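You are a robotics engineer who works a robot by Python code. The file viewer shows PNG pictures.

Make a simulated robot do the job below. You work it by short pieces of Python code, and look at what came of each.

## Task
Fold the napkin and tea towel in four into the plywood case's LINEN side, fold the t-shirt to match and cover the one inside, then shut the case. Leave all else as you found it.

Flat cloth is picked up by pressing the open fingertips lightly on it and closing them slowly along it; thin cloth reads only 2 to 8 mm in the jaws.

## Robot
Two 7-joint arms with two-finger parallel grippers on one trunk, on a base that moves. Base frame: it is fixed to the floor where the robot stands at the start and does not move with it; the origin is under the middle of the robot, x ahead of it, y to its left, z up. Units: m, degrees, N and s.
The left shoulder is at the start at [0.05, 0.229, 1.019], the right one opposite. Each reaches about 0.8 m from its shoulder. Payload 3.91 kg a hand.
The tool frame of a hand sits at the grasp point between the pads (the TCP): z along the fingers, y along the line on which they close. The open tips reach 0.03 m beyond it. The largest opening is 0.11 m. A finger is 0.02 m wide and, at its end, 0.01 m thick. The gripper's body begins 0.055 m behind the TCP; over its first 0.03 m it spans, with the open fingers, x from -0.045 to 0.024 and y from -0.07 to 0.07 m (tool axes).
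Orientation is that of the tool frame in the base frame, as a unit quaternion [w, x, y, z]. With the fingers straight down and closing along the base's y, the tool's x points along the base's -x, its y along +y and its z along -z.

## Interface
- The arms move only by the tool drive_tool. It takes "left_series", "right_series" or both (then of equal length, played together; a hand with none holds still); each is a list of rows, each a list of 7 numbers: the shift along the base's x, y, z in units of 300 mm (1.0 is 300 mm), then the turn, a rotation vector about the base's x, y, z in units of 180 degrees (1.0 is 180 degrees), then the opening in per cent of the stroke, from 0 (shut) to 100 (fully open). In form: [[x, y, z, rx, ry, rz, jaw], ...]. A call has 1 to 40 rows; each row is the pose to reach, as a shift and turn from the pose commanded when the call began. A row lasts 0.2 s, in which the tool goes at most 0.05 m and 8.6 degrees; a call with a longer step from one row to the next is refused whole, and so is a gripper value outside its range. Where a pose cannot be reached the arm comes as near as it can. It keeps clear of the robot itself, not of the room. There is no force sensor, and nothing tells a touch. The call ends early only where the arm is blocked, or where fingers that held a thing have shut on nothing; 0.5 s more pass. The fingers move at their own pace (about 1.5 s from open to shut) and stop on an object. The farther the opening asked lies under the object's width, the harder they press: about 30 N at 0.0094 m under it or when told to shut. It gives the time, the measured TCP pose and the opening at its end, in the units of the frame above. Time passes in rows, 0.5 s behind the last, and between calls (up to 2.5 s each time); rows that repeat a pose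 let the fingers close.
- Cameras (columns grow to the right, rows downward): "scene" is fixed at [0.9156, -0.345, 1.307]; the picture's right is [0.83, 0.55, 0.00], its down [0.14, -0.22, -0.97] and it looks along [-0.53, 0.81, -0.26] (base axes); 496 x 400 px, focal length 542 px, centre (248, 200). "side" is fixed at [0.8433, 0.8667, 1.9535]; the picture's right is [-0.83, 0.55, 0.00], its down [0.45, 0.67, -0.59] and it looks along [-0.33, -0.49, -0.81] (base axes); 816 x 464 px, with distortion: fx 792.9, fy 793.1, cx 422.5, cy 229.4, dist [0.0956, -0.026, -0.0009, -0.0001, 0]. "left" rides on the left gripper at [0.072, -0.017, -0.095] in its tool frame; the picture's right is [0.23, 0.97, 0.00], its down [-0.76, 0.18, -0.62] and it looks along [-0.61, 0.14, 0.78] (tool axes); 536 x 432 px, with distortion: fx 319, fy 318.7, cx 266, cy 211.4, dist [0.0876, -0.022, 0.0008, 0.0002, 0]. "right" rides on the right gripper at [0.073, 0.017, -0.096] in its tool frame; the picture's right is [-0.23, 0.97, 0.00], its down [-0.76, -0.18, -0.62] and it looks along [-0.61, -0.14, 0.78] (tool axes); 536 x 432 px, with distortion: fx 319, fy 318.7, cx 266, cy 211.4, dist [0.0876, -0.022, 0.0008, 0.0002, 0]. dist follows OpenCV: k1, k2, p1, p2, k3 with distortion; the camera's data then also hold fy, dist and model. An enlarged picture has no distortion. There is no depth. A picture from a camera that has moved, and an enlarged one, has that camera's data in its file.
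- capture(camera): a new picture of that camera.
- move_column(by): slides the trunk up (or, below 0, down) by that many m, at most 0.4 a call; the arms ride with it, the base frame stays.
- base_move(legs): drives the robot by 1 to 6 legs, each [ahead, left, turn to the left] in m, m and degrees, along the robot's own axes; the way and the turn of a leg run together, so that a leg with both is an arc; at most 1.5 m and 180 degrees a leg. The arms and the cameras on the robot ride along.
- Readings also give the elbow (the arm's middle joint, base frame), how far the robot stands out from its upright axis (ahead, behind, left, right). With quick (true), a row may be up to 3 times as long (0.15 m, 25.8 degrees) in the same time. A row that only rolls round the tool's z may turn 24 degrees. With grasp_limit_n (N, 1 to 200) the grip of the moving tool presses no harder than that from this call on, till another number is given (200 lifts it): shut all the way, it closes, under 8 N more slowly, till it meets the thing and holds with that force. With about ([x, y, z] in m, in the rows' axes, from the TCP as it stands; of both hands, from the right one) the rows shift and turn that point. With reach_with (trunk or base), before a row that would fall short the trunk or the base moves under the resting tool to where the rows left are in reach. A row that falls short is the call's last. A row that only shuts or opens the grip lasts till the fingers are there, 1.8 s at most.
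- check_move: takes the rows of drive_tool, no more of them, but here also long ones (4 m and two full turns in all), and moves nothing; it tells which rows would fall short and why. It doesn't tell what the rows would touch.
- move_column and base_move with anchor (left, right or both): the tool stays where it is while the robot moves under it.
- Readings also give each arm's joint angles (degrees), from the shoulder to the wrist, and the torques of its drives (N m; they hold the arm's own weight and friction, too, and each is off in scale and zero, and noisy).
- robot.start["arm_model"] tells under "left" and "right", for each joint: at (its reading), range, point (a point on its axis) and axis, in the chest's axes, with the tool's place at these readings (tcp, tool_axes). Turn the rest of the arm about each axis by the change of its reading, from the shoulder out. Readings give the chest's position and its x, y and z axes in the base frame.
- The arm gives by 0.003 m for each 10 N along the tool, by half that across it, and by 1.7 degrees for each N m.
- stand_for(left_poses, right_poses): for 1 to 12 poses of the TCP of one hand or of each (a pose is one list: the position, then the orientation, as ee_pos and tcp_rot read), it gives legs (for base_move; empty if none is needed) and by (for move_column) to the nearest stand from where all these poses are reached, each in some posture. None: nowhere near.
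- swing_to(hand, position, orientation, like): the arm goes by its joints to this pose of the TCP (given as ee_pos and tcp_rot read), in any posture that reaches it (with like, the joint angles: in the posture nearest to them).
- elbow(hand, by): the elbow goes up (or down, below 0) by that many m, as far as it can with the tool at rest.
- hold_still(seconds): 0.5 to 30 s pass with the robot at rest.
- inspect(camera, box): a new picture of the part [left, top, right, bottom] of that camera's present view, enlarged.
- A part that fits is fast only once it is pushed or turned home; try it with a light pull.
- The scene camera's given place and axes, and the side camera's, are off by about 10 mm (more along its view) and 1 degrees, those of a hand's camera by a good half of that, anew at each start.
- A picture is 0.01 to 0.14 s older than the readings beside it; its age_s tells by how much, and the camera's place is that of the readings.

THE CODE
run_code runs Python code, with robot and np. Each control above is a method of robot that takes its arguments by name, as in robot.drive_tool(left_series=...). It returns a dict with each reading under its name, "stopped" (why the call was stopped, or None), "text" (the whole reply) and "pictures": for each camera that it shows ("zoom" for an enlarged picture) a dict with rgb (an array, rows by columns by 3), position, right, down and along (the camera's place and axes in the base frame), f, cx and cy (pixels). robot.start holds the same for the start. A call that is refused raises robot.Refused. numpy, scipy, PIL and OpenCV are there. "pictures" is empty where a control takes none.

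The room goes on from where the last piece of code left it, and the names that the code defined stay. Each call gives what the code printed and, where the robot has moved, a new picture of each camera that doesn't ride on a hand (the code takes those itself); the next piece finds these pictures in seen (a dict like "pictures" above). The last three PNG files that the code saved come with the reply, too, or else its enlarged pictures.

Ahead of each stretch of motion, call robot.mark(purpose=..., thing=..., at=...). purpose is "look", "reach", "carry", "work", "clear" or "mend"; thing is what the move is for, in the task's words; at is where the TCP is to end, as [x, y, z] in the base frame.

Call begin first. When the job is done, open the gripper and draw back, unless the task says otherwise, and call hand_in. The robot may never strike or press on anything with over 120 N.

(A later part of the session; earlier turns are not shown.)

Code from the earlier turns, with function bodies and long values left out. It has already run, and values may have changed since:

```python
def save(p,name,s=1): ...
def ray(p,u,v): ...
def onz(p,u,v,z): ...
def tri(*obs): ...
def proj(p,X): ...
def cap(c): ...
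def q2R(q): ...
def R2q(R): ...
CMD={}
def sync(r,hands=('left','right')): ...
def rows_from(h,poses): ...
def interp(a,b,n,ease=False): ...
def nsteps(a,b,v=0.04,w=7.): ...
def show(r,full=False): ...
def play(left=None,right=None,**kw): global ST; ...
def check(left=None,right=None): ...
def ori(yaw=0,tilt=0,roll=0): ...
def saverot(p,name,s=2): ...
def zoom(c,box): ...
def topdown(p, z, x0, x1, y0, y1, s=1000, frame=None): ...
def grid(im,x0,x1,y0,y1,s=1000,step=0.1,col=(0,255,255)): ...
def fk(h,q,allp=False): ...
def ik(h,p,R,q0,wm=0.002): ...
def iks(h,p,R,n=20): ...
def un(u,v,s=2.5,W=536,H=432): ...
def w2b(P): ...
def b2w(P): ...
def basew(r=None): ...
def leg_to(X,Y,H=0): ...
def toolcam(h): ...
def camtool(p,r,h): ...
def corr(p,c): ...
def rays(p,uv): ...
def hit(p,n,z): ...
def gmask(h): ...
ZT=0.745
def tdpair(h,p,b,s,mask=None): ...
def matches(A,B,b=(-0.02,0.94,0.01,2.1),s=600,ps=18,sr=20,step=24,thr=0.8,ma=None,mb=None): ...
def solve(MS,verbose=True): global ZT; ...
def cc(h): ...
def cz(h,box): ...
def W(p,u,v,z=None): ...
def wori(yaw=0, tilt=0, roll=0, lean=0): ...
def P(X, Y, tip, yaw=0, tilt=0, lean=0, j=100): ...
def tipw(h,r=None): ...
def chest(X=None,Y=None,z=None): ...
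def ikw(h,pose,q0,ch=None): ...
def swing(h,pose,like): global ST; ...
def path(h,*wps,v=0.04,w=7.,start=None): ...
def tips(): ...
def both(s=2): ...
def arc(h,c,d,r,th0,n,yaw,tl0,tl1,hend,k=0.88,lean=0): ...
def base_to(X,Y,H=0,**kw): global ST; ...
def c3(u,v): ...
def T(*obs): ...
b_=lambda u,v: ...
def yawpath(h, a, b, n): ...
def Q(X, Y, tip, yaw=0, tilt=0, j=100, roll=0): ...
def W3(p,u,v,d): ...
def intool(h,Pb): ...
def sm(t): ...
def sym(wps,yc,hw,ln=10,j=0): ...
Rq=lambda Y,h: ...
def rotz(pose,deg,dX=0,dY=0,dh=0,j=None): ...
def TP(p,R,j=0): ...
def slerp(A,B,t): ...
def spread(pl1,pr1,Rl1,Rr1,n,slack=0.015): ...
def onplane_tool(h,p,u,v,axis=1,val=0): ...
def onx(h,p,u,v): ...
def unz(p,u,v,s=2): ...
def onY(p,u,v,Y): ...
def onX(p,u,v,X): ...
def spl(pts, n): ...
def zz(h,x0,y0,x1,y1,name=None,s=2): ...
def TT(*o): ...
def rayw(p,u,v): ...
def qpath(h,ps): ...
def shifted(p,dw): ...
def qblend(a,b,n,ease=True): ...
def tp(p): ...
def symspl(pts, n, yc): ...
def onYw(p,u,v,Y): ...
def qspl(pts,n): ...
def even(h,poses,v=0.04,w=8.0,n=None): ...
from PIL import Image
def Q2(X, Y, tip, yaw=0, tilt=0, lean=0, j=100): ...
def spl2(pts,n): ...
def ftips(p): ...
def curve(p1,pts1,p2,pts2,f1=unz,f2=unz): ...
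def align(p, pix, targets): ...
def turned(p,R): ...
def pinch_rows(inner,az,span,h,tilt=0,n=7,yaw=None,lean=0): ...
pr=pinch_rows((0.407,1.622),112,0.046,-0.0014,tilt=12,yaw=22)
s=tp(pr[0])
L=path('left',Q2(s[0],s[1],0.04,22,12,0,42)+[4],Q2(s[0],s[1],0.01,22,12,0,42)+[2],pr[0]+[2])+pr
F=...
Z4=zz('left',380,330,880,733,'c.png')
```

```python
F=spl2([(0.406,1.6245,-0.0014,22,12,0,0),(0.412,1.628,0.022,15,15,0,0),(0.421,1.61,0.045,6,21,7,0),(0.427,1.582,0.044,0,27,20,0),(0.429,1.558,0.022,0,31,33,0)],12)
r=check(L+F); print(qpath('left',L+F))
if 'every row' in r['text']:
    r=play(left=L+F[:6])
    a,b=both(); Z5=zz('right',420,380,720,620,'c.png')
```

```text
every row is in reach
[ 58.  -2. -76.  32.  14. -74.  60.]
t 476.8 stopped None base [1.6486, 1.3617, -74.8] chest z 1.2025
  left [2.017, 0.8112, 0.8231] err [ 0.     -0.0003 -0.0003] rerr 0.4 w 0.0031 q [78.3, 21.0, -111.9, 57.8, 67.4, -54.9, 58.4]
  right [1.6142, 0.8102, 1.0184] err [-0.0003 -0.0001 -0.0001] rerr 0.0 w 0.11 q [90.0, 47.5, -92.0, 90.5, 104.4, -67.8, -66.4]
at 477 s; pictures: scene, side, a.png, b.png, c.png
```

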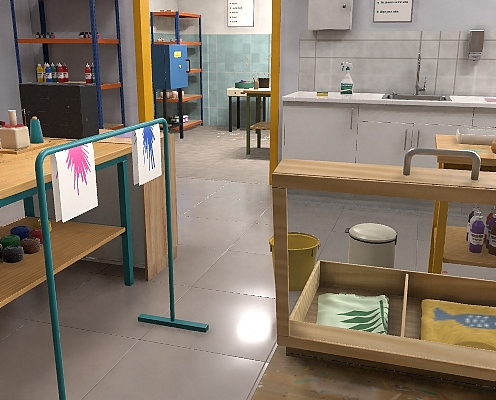

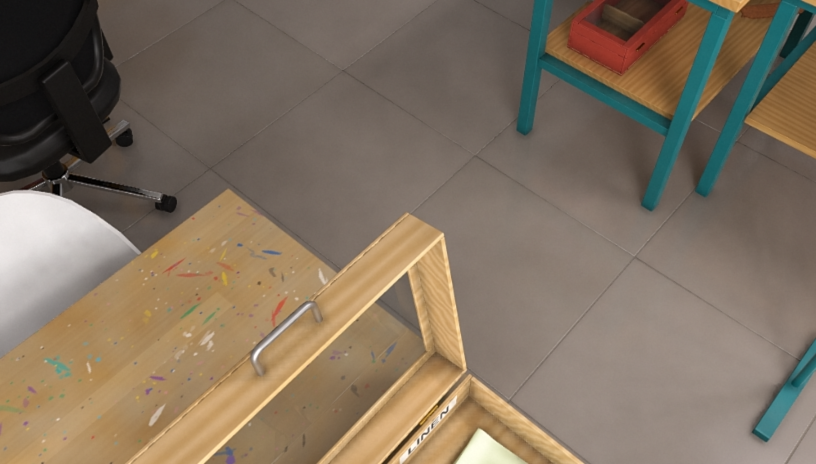

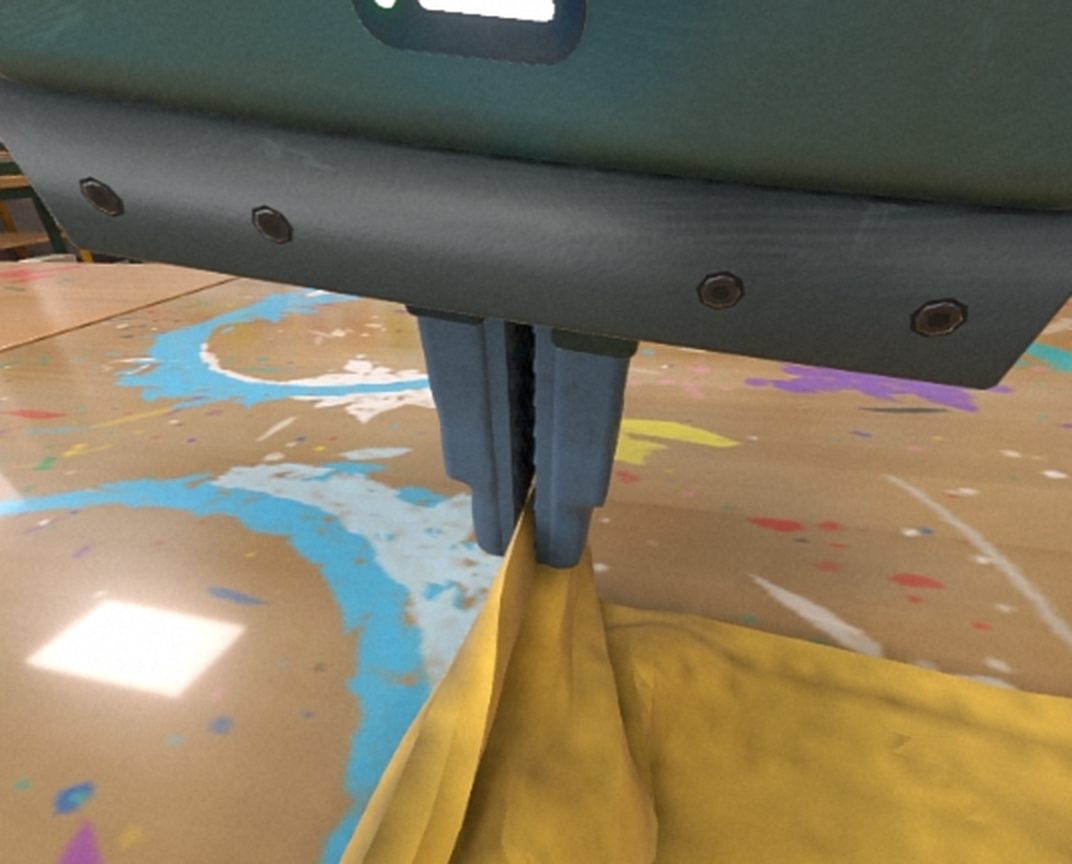

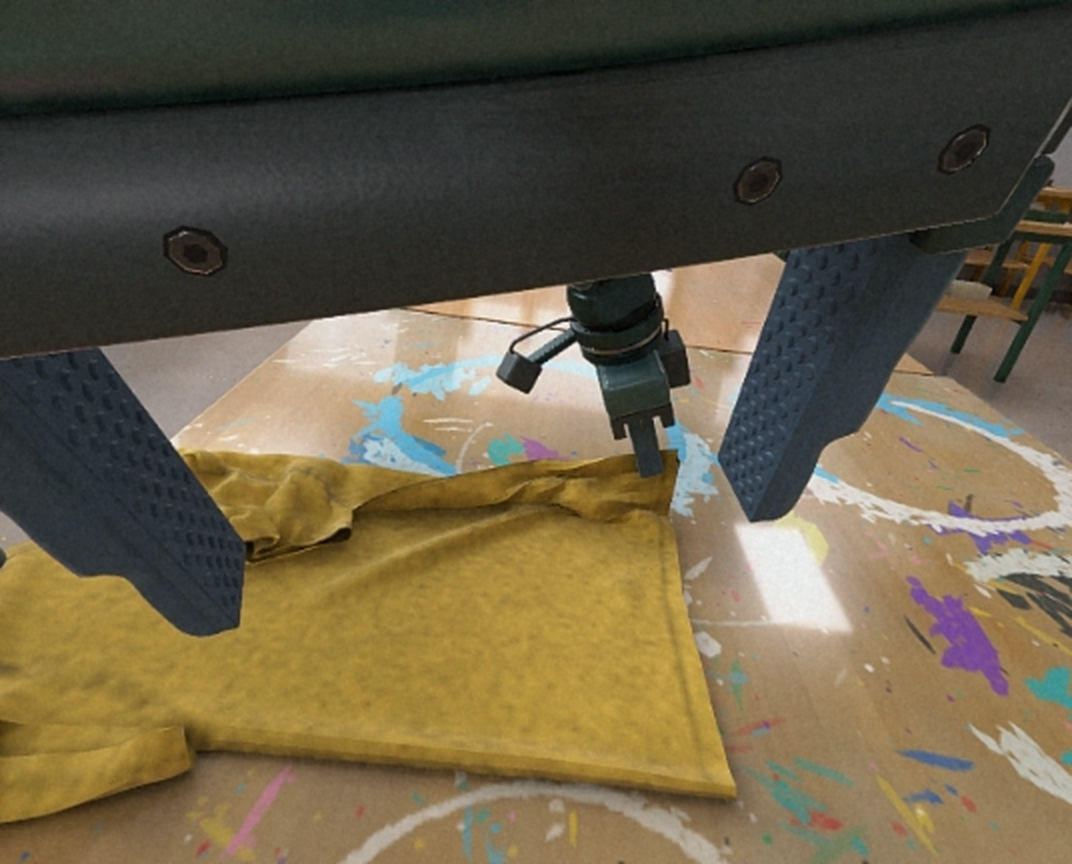

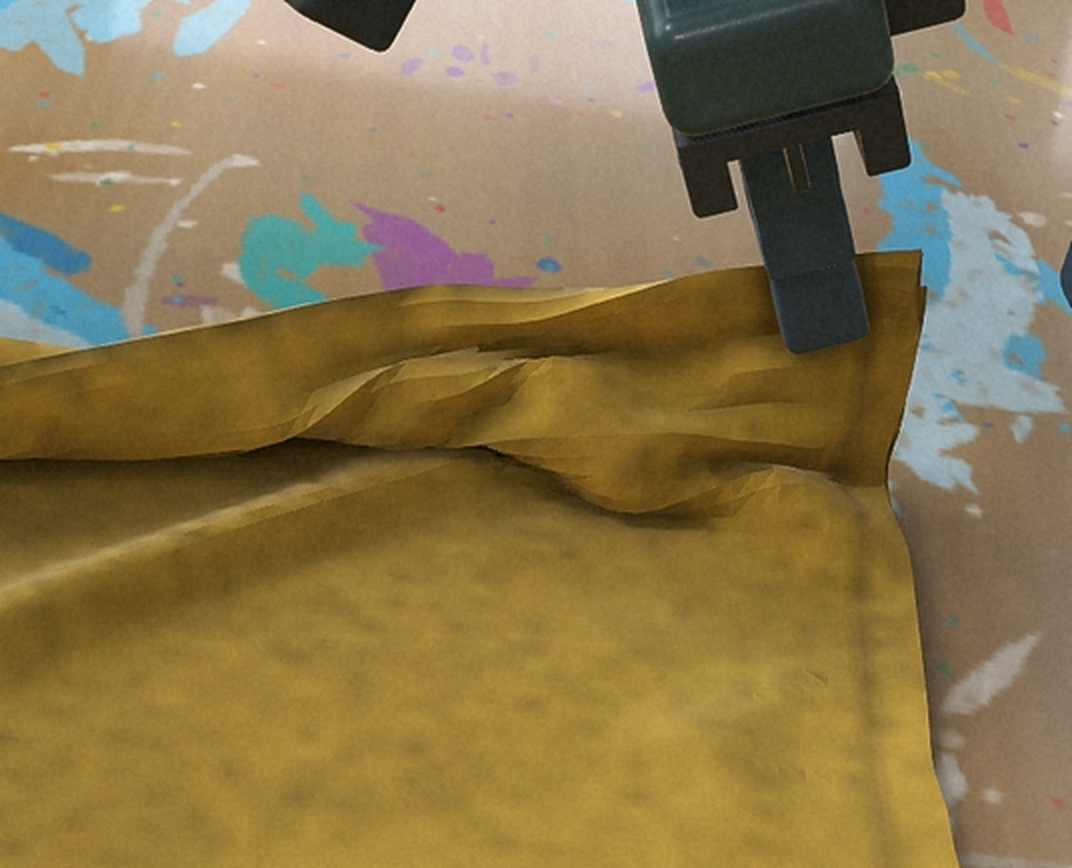

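```python
print(np.round(tp(CMD['left']),3))
s=tp(CMD['left'])
F=spl2([(s[0],s[1],s[2],6,21,7,0),(0.429,1.598,0.064,2,24,8,0),(0.431,1.568,0.058,0,28,20,0),(0.431,1.543,0.026,0,32,33,0)],10)
robot.mark(purpose='work',thing='t-shirt left side',at=F[-1][0].tolist())
r=check(F); print(qpath('left',F))
if 'every row' in r['text']:
    r=play(left=F)
    a,b=both(); Z5=zz('right',340,380,720,686,'c.png')
```

```text
[0.423 1.604 0.045]
every row is in reach
[ 58.  -5. -77.  29.  13. -74.  61.]
t 479.5 stopped None base [1.6486, 1.3617, -74.8] chest z 1.2025
  left [1.9497, 0.7877, 0.7981] err [-0.0001  0.0005 -0.0004] rerr 0.1 w 0.0031 q [68.9, -6.0, -118.4, 29.6, 52.6, -67.6, 70.9]
  right [1.6143, 0.8102, 1.0185] err [-0.0002 -0.0001  0.    ] rerr 0.0 w 0.11 q [90.0, 47.5, -92.0, 90.5, 104.4, -67.8, -66.4]
at 480 s; pictures: scene, side, a.png, b.png, c.png
```

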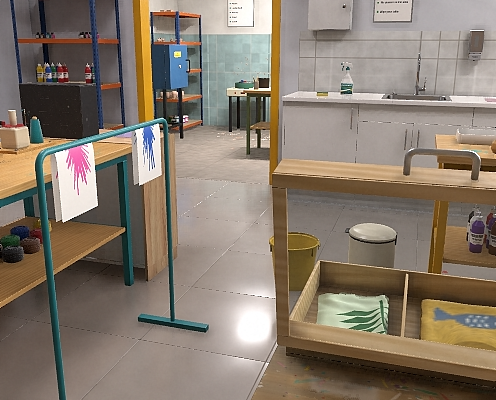

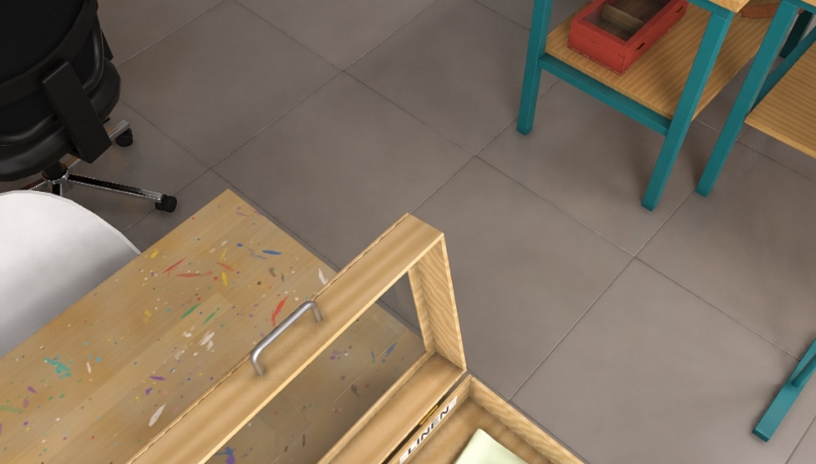

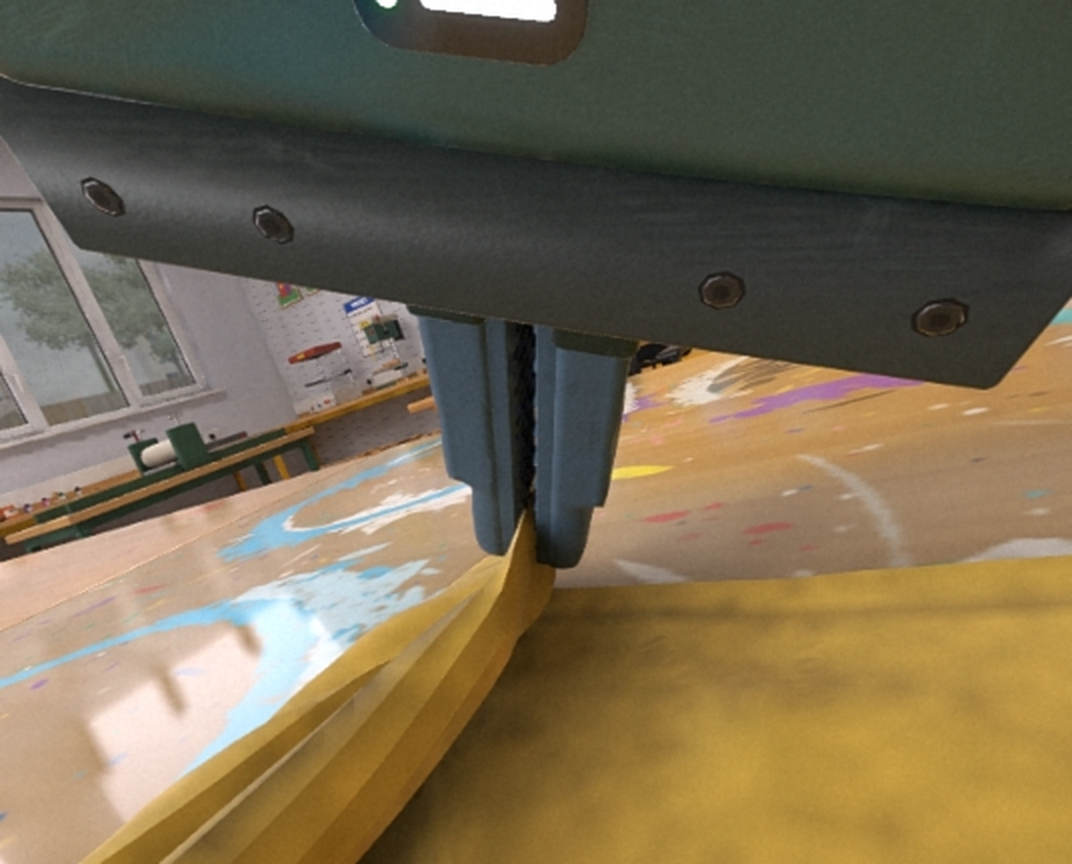

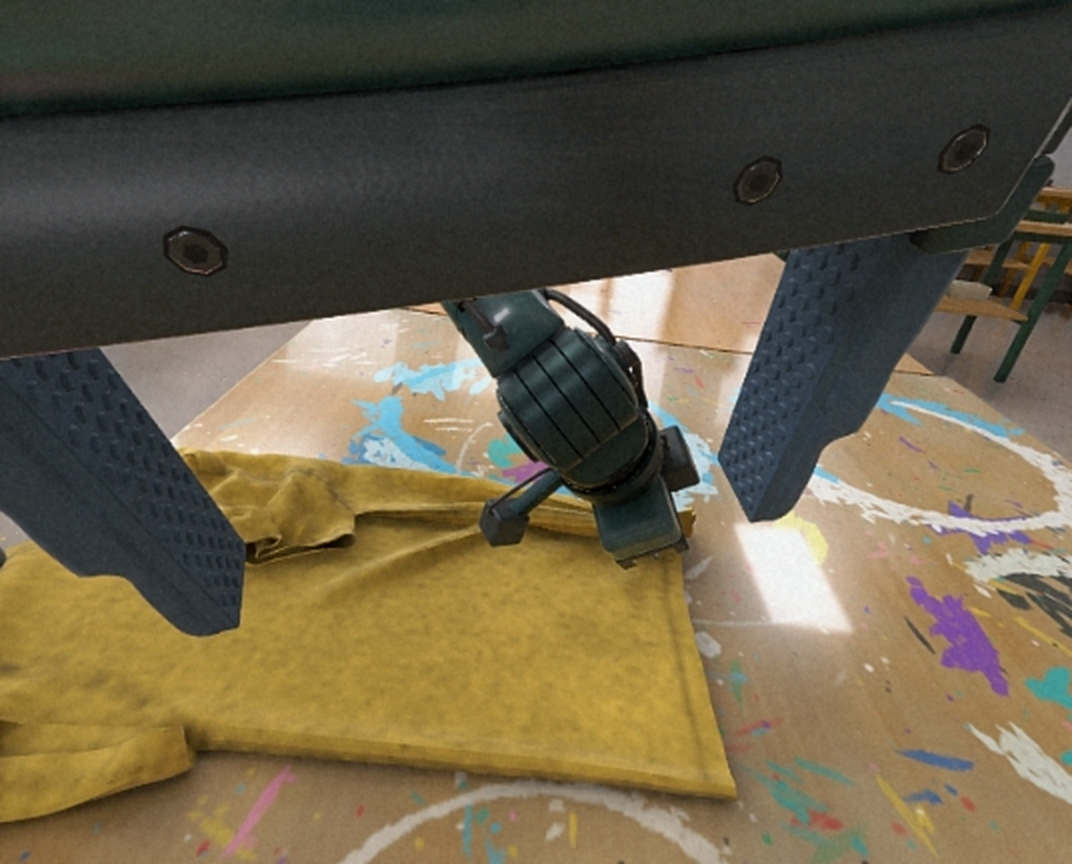

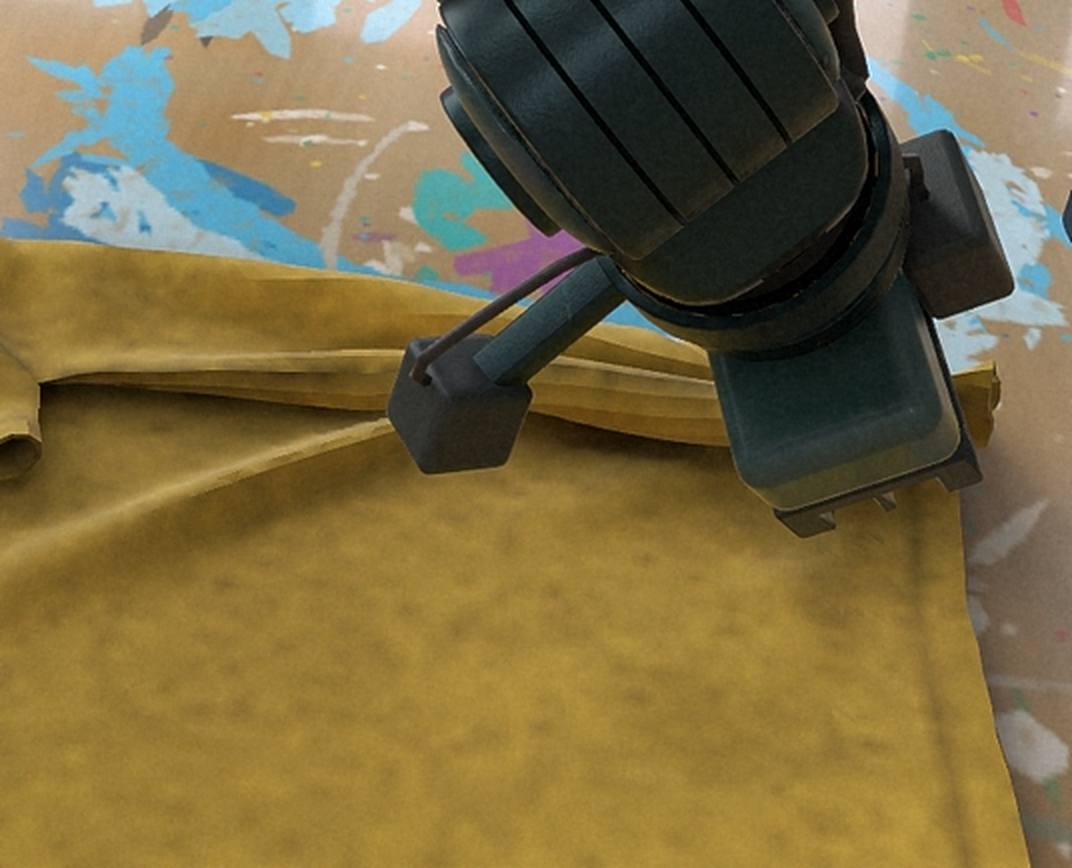

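```python
for u,v in [(20,240),(200,255),(400,282),(640,330),(700,345),(960,375)]:
    print((u,v),[np.round(W(Z5,*unz(Z5,u,v),ZT+z),3)[:2] for z in (0.012,0.02,0.03)])
curve(Z5,[(640,330),(700,345)],a,[(85,863),(230,735),(370,630),(480,565)])
for u,v in [(85,863),(230,735),(370,630)]:
    print((u,v),[np.round(W(a,*un(u,v,2),ZT+z),3)[:2] for z in (0.012,0.02,0.03)])
```

```text
(20, 240) [array([0.151, 1.615]), array([0.155, 1.602]), array([0.16 , 1.585])]
(200, 255) [array([0.209, 1.619]), array([0.212, 1.606]), array([0.215, 1.59 ])]
(400, 282) [array([0.276, 1.618]), array([0.277, 1.605]), array([0.278, 1.589])]
(640, 330) [array([0.356, 1.607]), array([0.355, 1.594]), array([0.354, 1.578])]
(700, 345) [array([0.376, 1.603]), array([0.375, 1.59 ]), array([0.373, 1.574])]
(960, 375) [array([0.462, 1.604]), array([0.458, 1.592]), array([0.453, 1.576])]
(640, 330) [ 0.3598  1.6489 -0.0138] 0.0 0.08
(700, 345) [ 0.379   1.626  -0.0025] 0.0 0.81
(85, 863) [array([0.343, 1.589]), array([0.338, 1.57 ]), array([0.332, 1.547])]
(230, 735) [array([0.372, 1.593]), array([0.363, 1.574]), array([0.353, 1.55 ])]
(370, 630) [array([0.409, 1.589]), array([0.396, 1.57 ]), array([0.379, 1.547])]
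at 480 s; pictures: none, as the robot has not moved
```

```python
LV=P(0.27,1.74,0.24,-100,6,-20,100)
robot.mark(purpose='clear',thing='t-shirt left side',at=LV[0].tolist())
L=[Q2(0.431,1.543,0.024,0,32,33,18)]*2+spl2([(0.431,1.543,0.024,0,32,33,18),(0.429,1.525,0.015,0,31,24,18),(0.426,1.497,0.012,0,29,15,18),(0.42,1.487,0.04,-5,26,8,25)],7)
L2=path('left',P(0.36,1.58,0.16,-45,14,-5,60)+[8],LV+[9],start=L[-1])
RA=P(0.15,1.27,0.14,35,0,-5,50)
R=[CMD['right']]*12+path('right',RA+[14])
r=check(L+L2,R)
if 'every row' in r['text']:
    r=play(L+L2,R)
    a,b=both(); Image.fromarray(topdown(a,ZT+0.01,-0.1,0.52,1.12,1.86,1400,frame=w2b)).save('c.png')
```

```text
every row is in reach
t 485.2 stopped None base [1.6486, 1.3617, -74.8] chest z 1.2031
  left [2.1256, 0.9916, 1.0198] err [-0.0004  0.0004  0.0006] rerr 0.2 w 0.11 q [96.1, 69.4, -99.0, 89.6, 109.7, -74.9, -84.1]
  right [1.6334, 0.979, 0.9211] err [-0.001   0.0001  0.0001] rerr 0.3 w 0.0547 q [88.4, 33.7, -106.4, 116.5, 80.3, -80.0, 49.2]
at 485 s; pictures: scene, side, a.png, b.png, c.png
```

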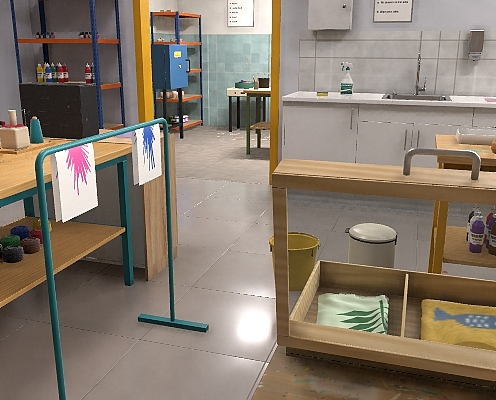

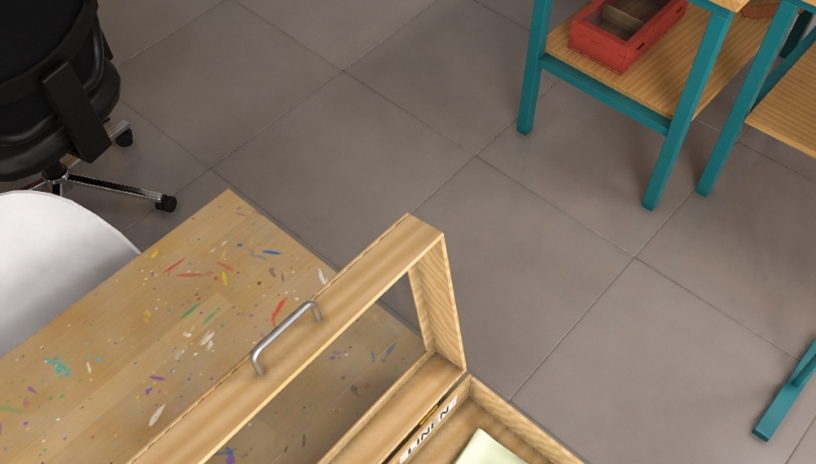

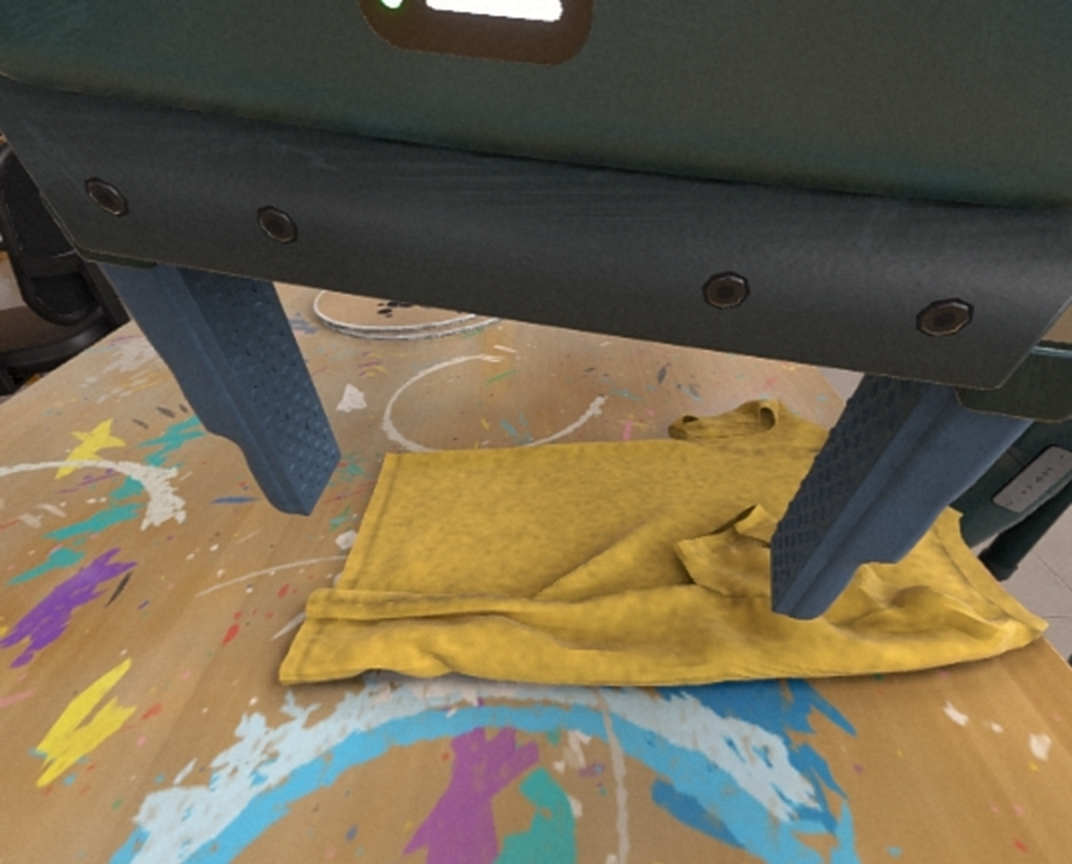

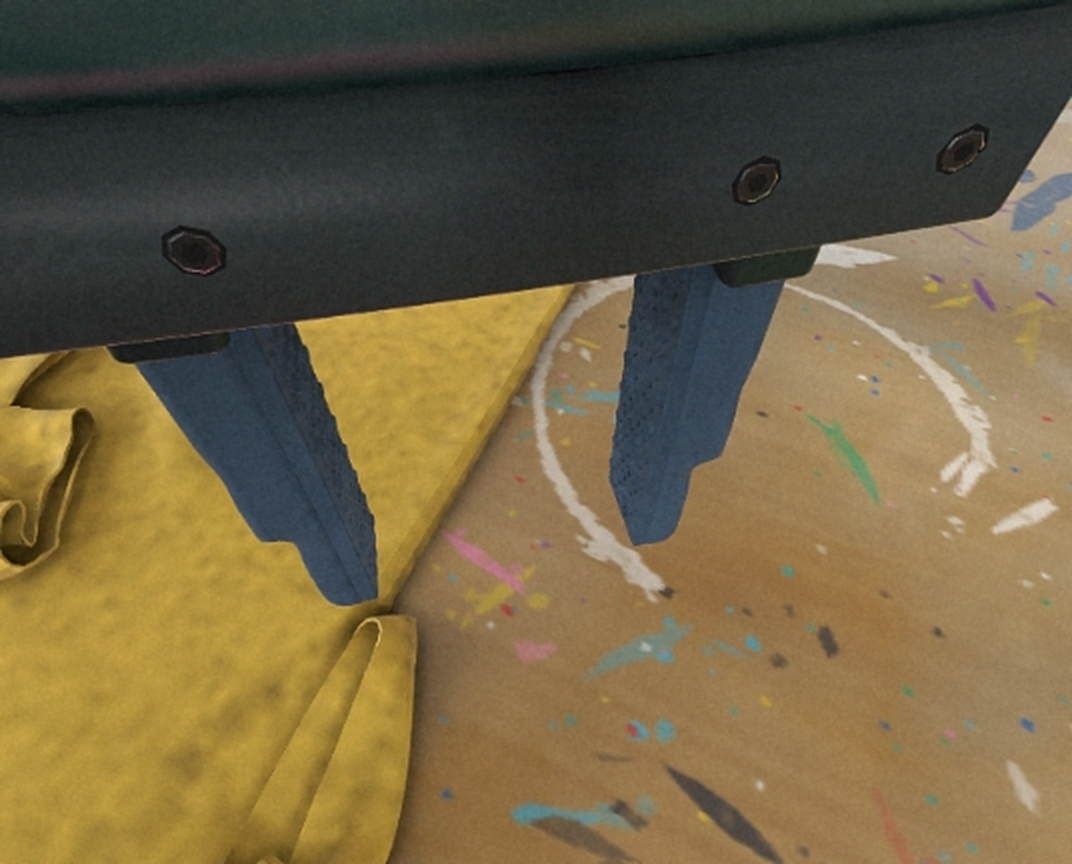

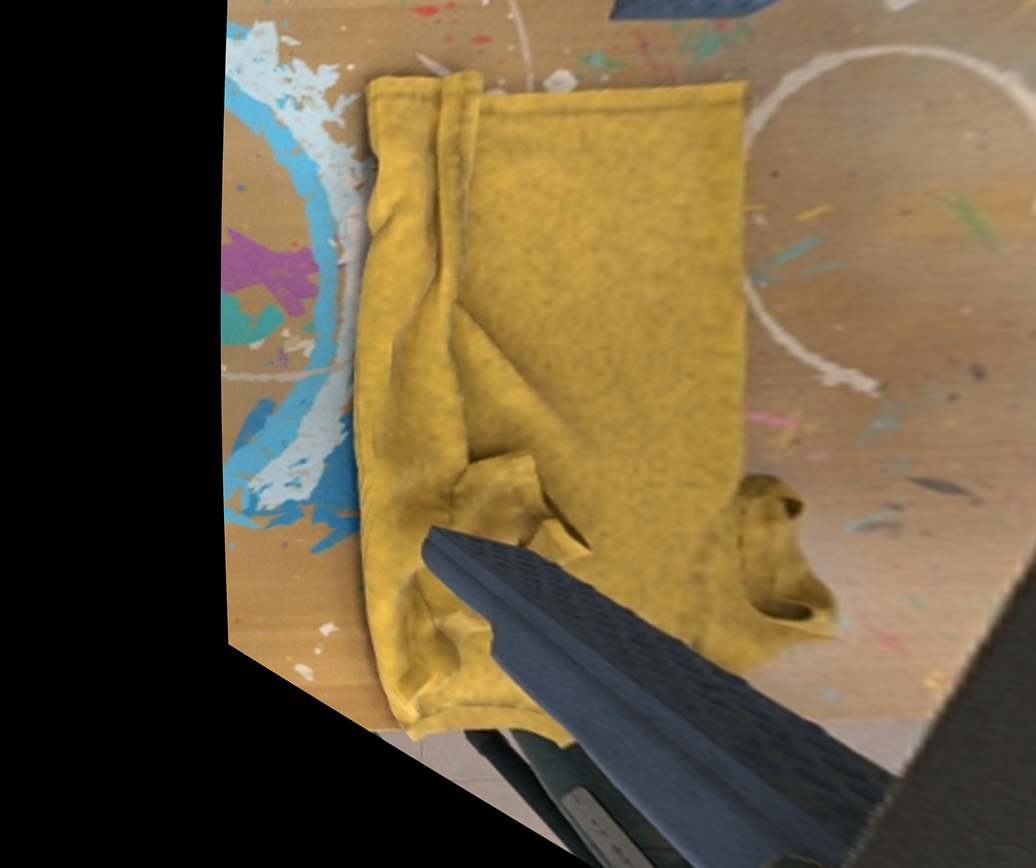

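```python
Z1=zz('left',655,360,845,513,'a.png'); Z2=zz('right',160,590,499,863,'b.png'); B1=b
Image.fromarray(topdown(b,ZT+0.01,-0.1,0.52,1.12,1.86,1400,frame=w2b)).save('c.png')
```

```text
at 485 s; pictures: a.png, b.png, c.png
```

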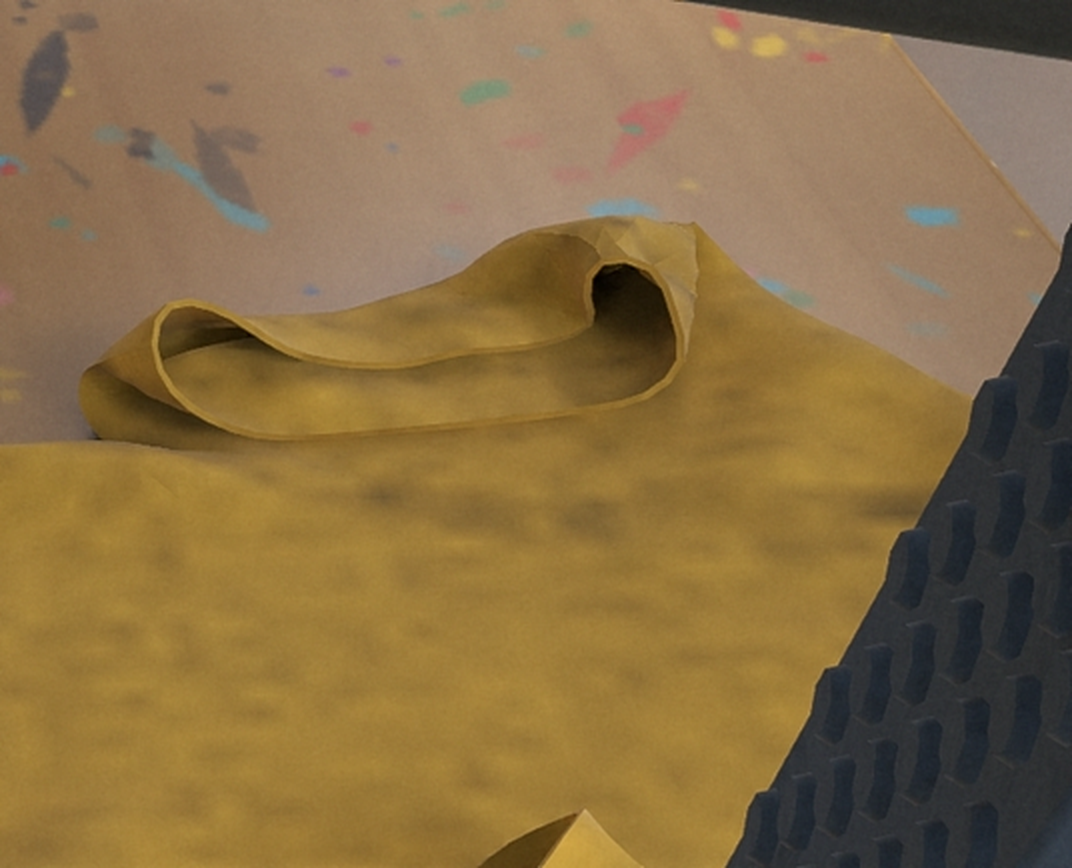

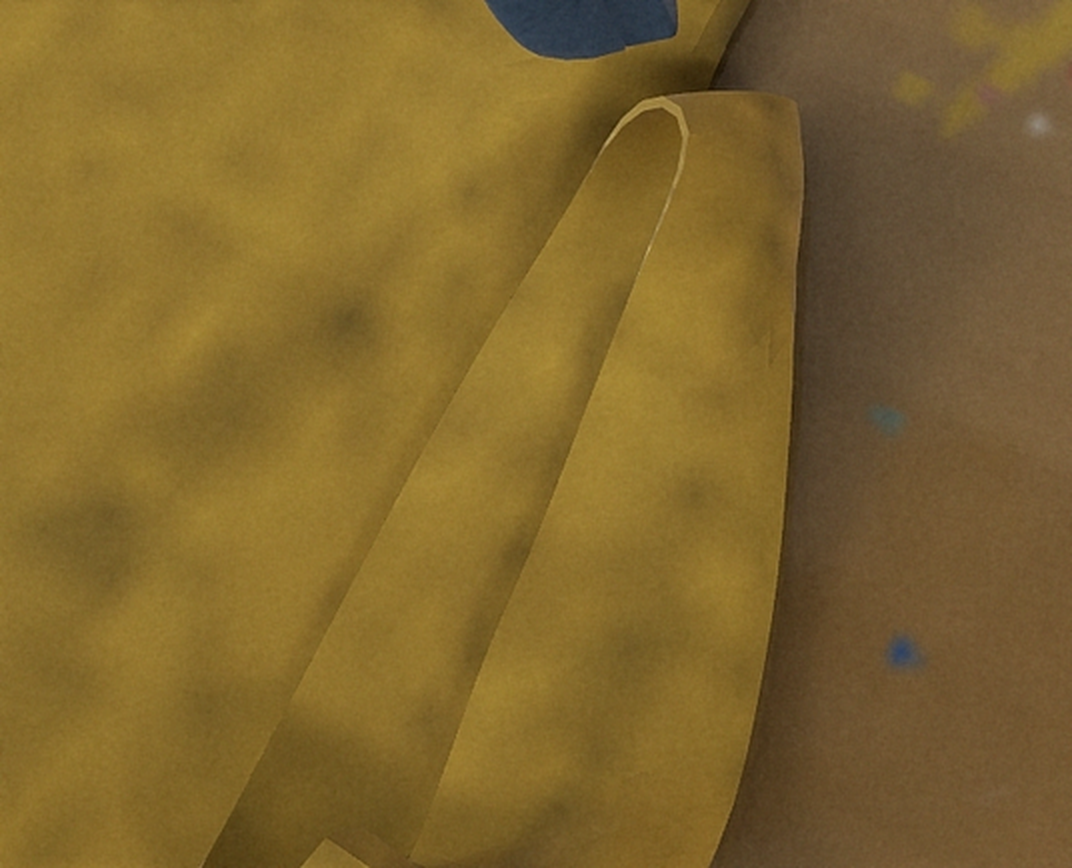

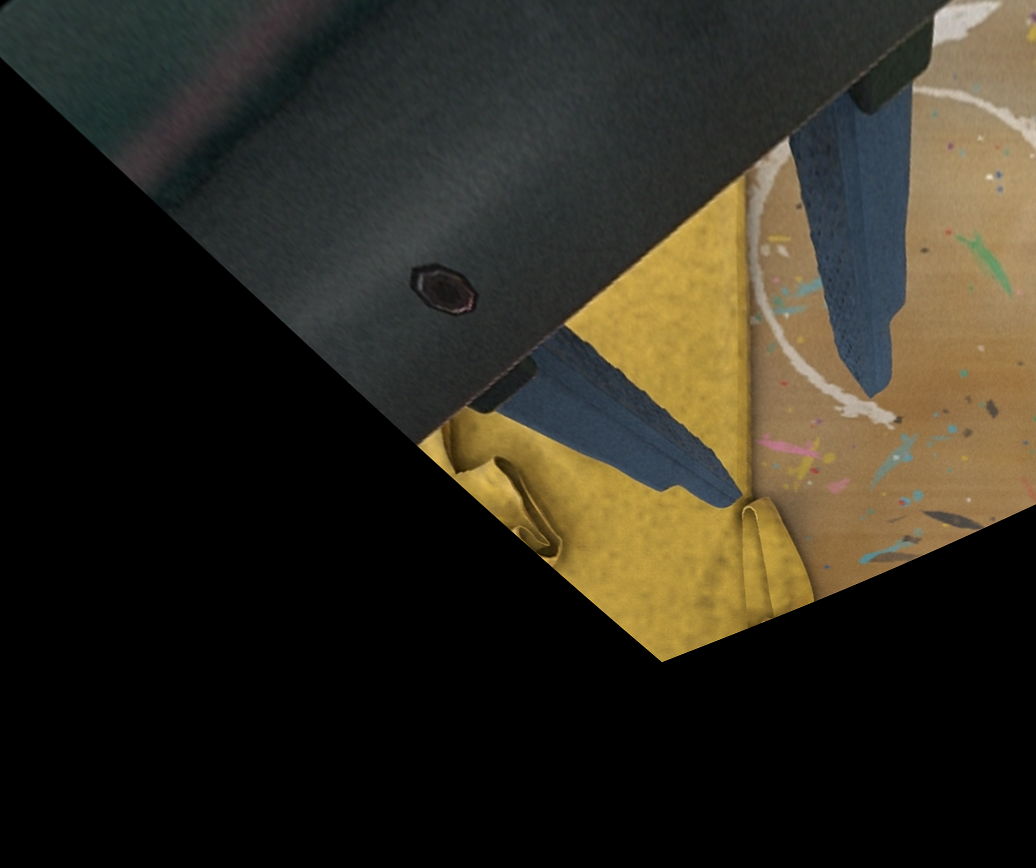

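```python
t1=onz(Z2,*unz(Z2,903,653),ZT); t2=onz(B1,*unz(B1,635,731),ZT); t3=onz(B1,*unz(B1,761,786),ZT)
print(b2w(t1),W(Z1,*unz(Z1,311,290)),b2w(t2),W(Z1,*unz(Z1,10,168)))
R_=align(Z1,[unz(Z1,311,290),unz(Z1,10,168),unz(Z1,68,92)],[t1,t2,t3]); print(np.degrees(R_.as_rotvec()))
Z1c=turned(Z1,R_)
print('paint',TT((Z1c,311,290),(Z2,903,653)))
print('underarm',TT((Z1c,157,335),(Z2,655,100)))
print('top loop',TT((Z1c,590,280),(Z2,328,840)),TT((Z1c,592,322),(Z2,410,860)))
print('lower rim');curve(Z1c,[(200,415),(250,437),(400,430),(500,422),(560,415)],Z2,[(615,130),(520,280),(400,490),(290,705),(203,866)])
print('upper rim');curve(Z1c,[(200,305),(260,337),(350,366),(450,357),(540,345)],Z2,[(688,140),(650,250),(570,450),(480,670),(410,860)])
print('fold',[np.round(W(Z2,*unz(Z2,u,v),ZT+0.008),3) for u,v in [(800,110),(795,400),(760,700),(712,866)]])
print('top end',[np.round(W(Z1c,*unz(Z1,u,v),ZT+z),3) for u,v,z in [(682,350,0.015),(696,225,0.015),(970,398,0.004)]])
```

```text
[0.1166 1.2712 0.7512] [0.133  1.2628 0.7512] [0.1644 1.2138 0.7512] [0.1822 1.206  0.7512]
[4.5361 0.4668 1.2888]
paint (array([0.1185, 1.27  , 0.0049]), np.float64(0.0026))
underarm (array([0.1557, 1.3224, 0.0251]), np.float64(0.0018))
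top loop (array([0.0802, 1.3093, 0.0305]), np.float64(0.003)) (array([0.0795, 1.3047, 0.0197]), np.float64(0.0008))
lower rim
(200, 415) [0.1498 1.329  0.0139] 0.0001 0.1
(250, 437) [0.1414 1.3302 0.0106] 0.0001 0.54
(400, 430) [0.1162 1.3291 0.0119] 0.0 1.63
(500, 422) [0.0995 1.3276 0.013 ] 0.0001 2.33
(560, 415) [0.0894 1.3263 0.0139] 0.0001 2.79
upper rim
(200, 305) [0.1496 1.3156 0.0278] 0.0001 0.08
(260, 337) [0.1387 1.3149 0.0213] 0.0 1.03
(350, 366) [0.1225 1.3138 0.0152] 0.0 1.79
(450, 357) [0.1051 1.3109 0.0158] 0.0001 2.55
(540, 345) [0.0893 1.3078 0.0167] 0.0 3.36
fold [array([0.165, 1.311, 0.759]), array([0.134, 1.294, 0.759]), array([0.105, 1.282, 0.759]), array([0.09 , 1.279, 0.759])]
top end [array([0.064, 1.306, 0.766]), array([0.051, 1.26 , 0.766]), array([0.012, 1.301, 0.755])]
at 485 s; pictures: none, as the robot has not moved
```

```python
tg=P(0.074,1.296,0.065,80,0,0,38)
robot.mark(purpose='reach',thing='t-shirt right sleeve',at=P(0.072,1.30,0.01,80)[0].tolist())
r=play(right=path('right',tg+[7]))
a,b=both(); Z3=zz('right',330,480,730,802,'c.png')
```

```text
t 487.1 stopped None base [1.6486, 1.3617, -74.8] chest z 1.2024
  left [2.1256, 0.9909, 1.0197] err [-0.0004 -0.0003  0.0005] rerr 0.1 w 0.11 q [96.2, 69.3, -99.1, 89.5, 109.7, -75.0, -83.9]
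  right [1.6373, 1.0585, 0.8462] err [0.0002 0.0001 0.    ] rerr 0.1 w 0.0406 q [81.0, 29.8, -116.7, 123.5, 64.9, -69.3, 20.1]
at 487 s; pictures: scene, side, a.png, b.png, c.png
```

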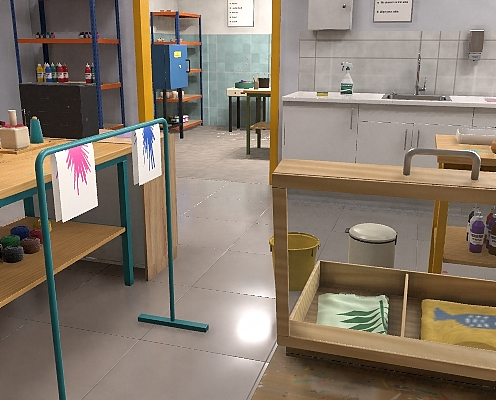

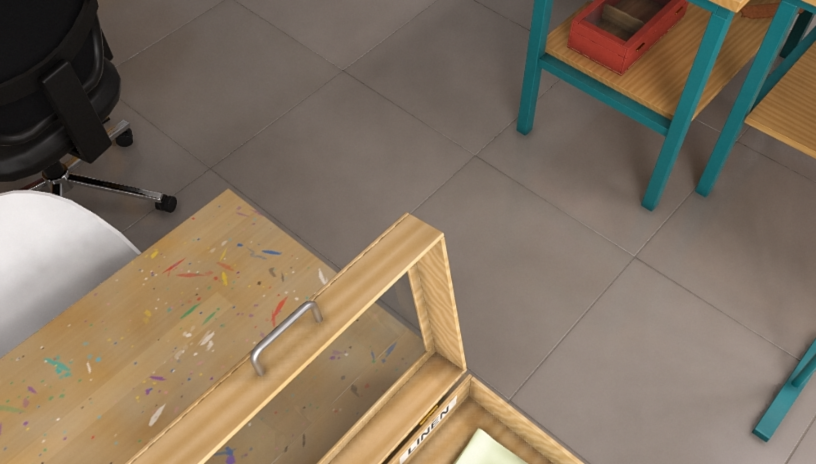

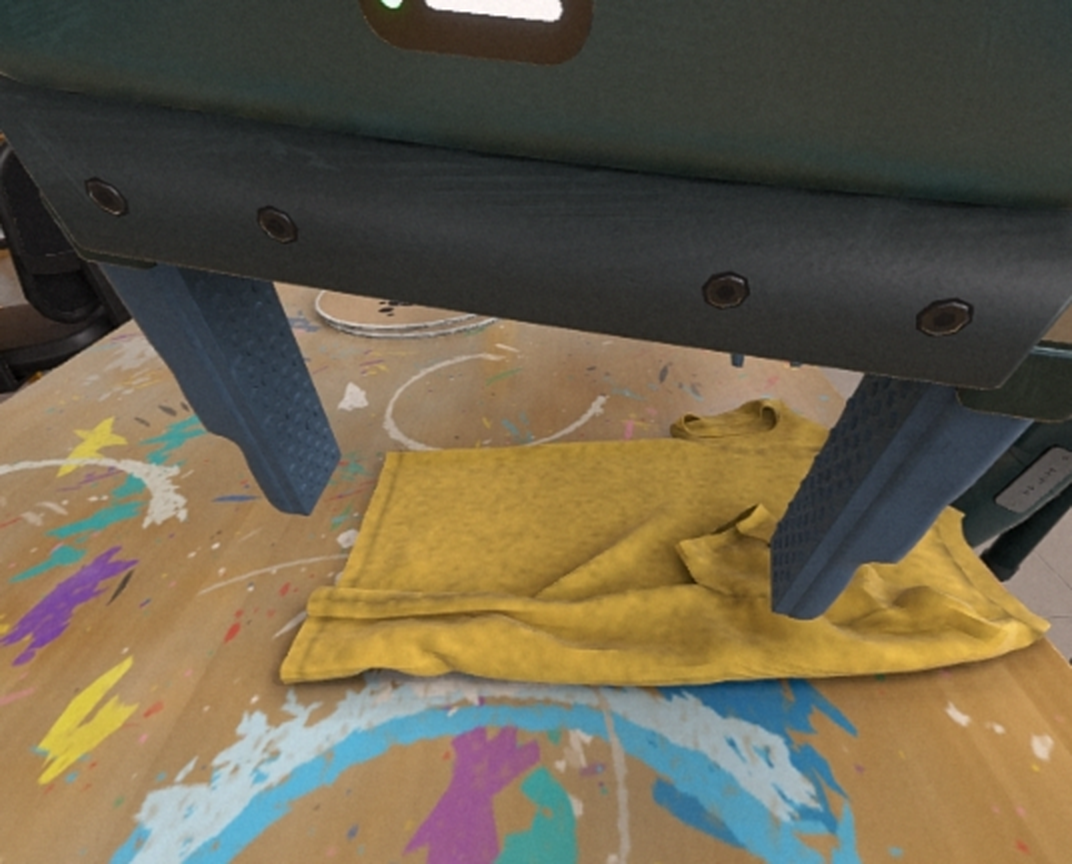

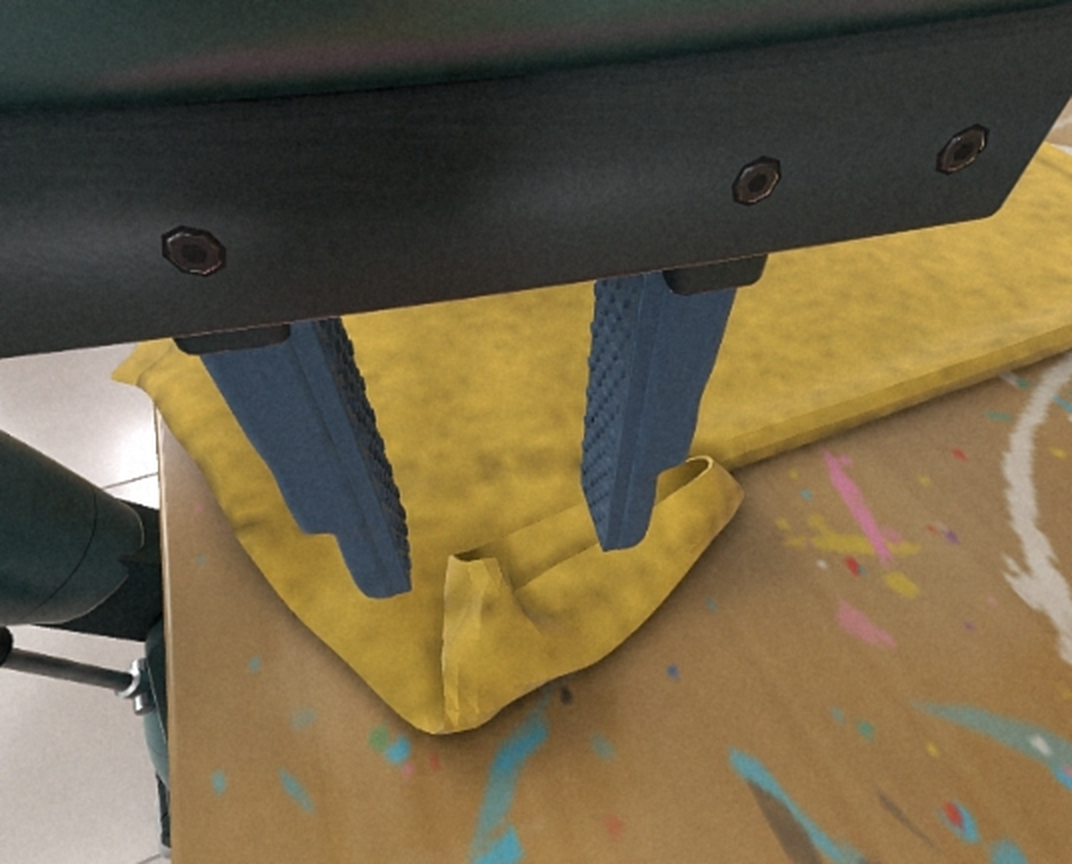

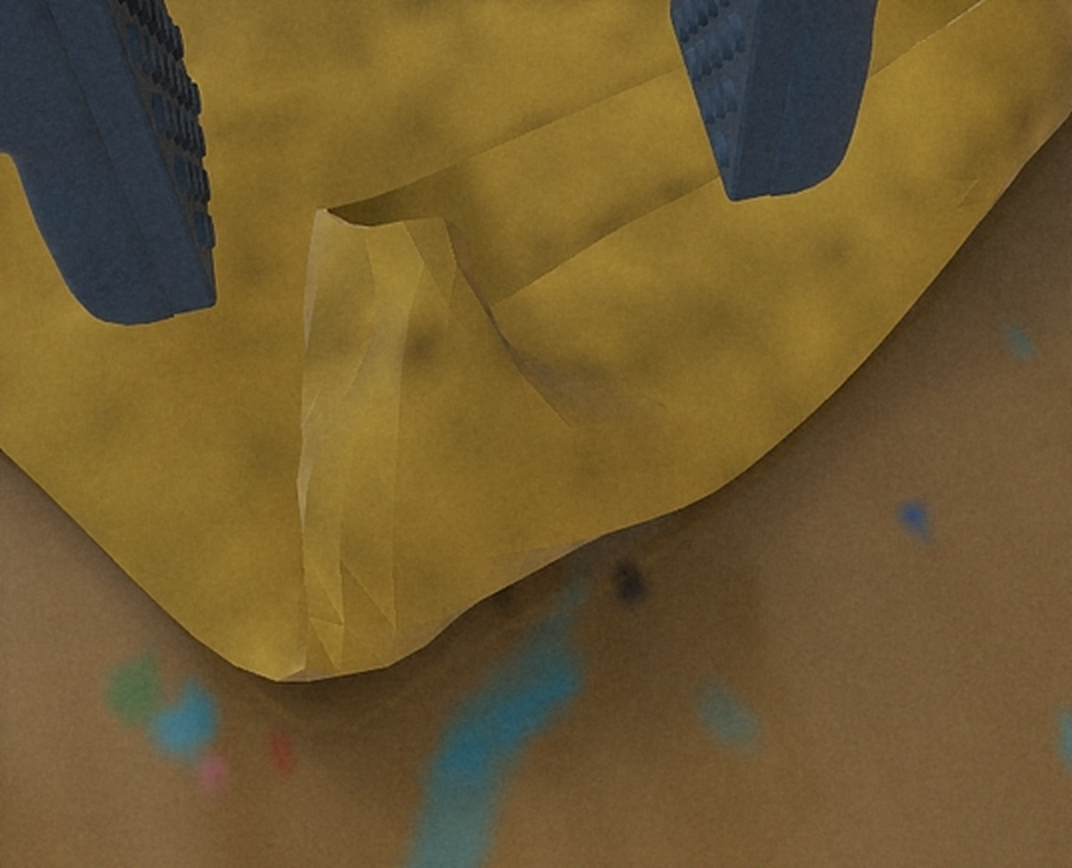

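```python
print('paint',TT((Z3,914,517),(Z2,903,653)),W(Z3,*unz(Z3,914,517)))
print('loop',TT((Z3,443,218),(Z2,328,840)),TT((Z3,497,305),(Z2,410,860)))
for u,v in [(320,210),(370,226),(443,218),(300,480),(335,660)]:
    print((u,v),[np.round(W(Z3,*unz(Z3,u,v),ZT+z),3)[:2] for z in (0.018,0.027)])
print('tip of fold',W(Z3,*unz(Z3,280,680),ZT+0.006))
print('underarm',T((b,*un(707,458,2)),(Z2,*unz(Z2,655,100))))
Image.fromarray(topdown(b,ZT+0.005,-0.1,0.52,1.12,1.86,1400,frame=w2b)).save('c.png')
```

```text
paint (array([ 0.1174,  1.2717, -0.006 ]), np.float64(0.0002)) [0.1156 1.27   0.7512]
loop (array([0.0771, 1.3123, 0.0229]), np.float64(0.0001)) (array([0.0795, 1.3059, 0.0128]), np.float64(0.0012))
(320, 210) [array([0.065, 1.321]), array([0.065, 1.316])]
(370, 226) [array([0.07 , 1.317]), array([0.069, 1.312])]
(443, 218) [array([0.078, 1.315]), array([0.077, 1.31 ])]
(300, 480) [array([0.054, 1.292]), array([0.054, 1.289])]
(335, 660) [array([0.052, 1.274]), array([0.053, 1.272])]
tip of fold [0.0465 1.2784 0.7572]
underarm (array([0.157 , 1.3251, 0.0164]), np.float64(0.0009))
at 487 s; pictures: c.png
```

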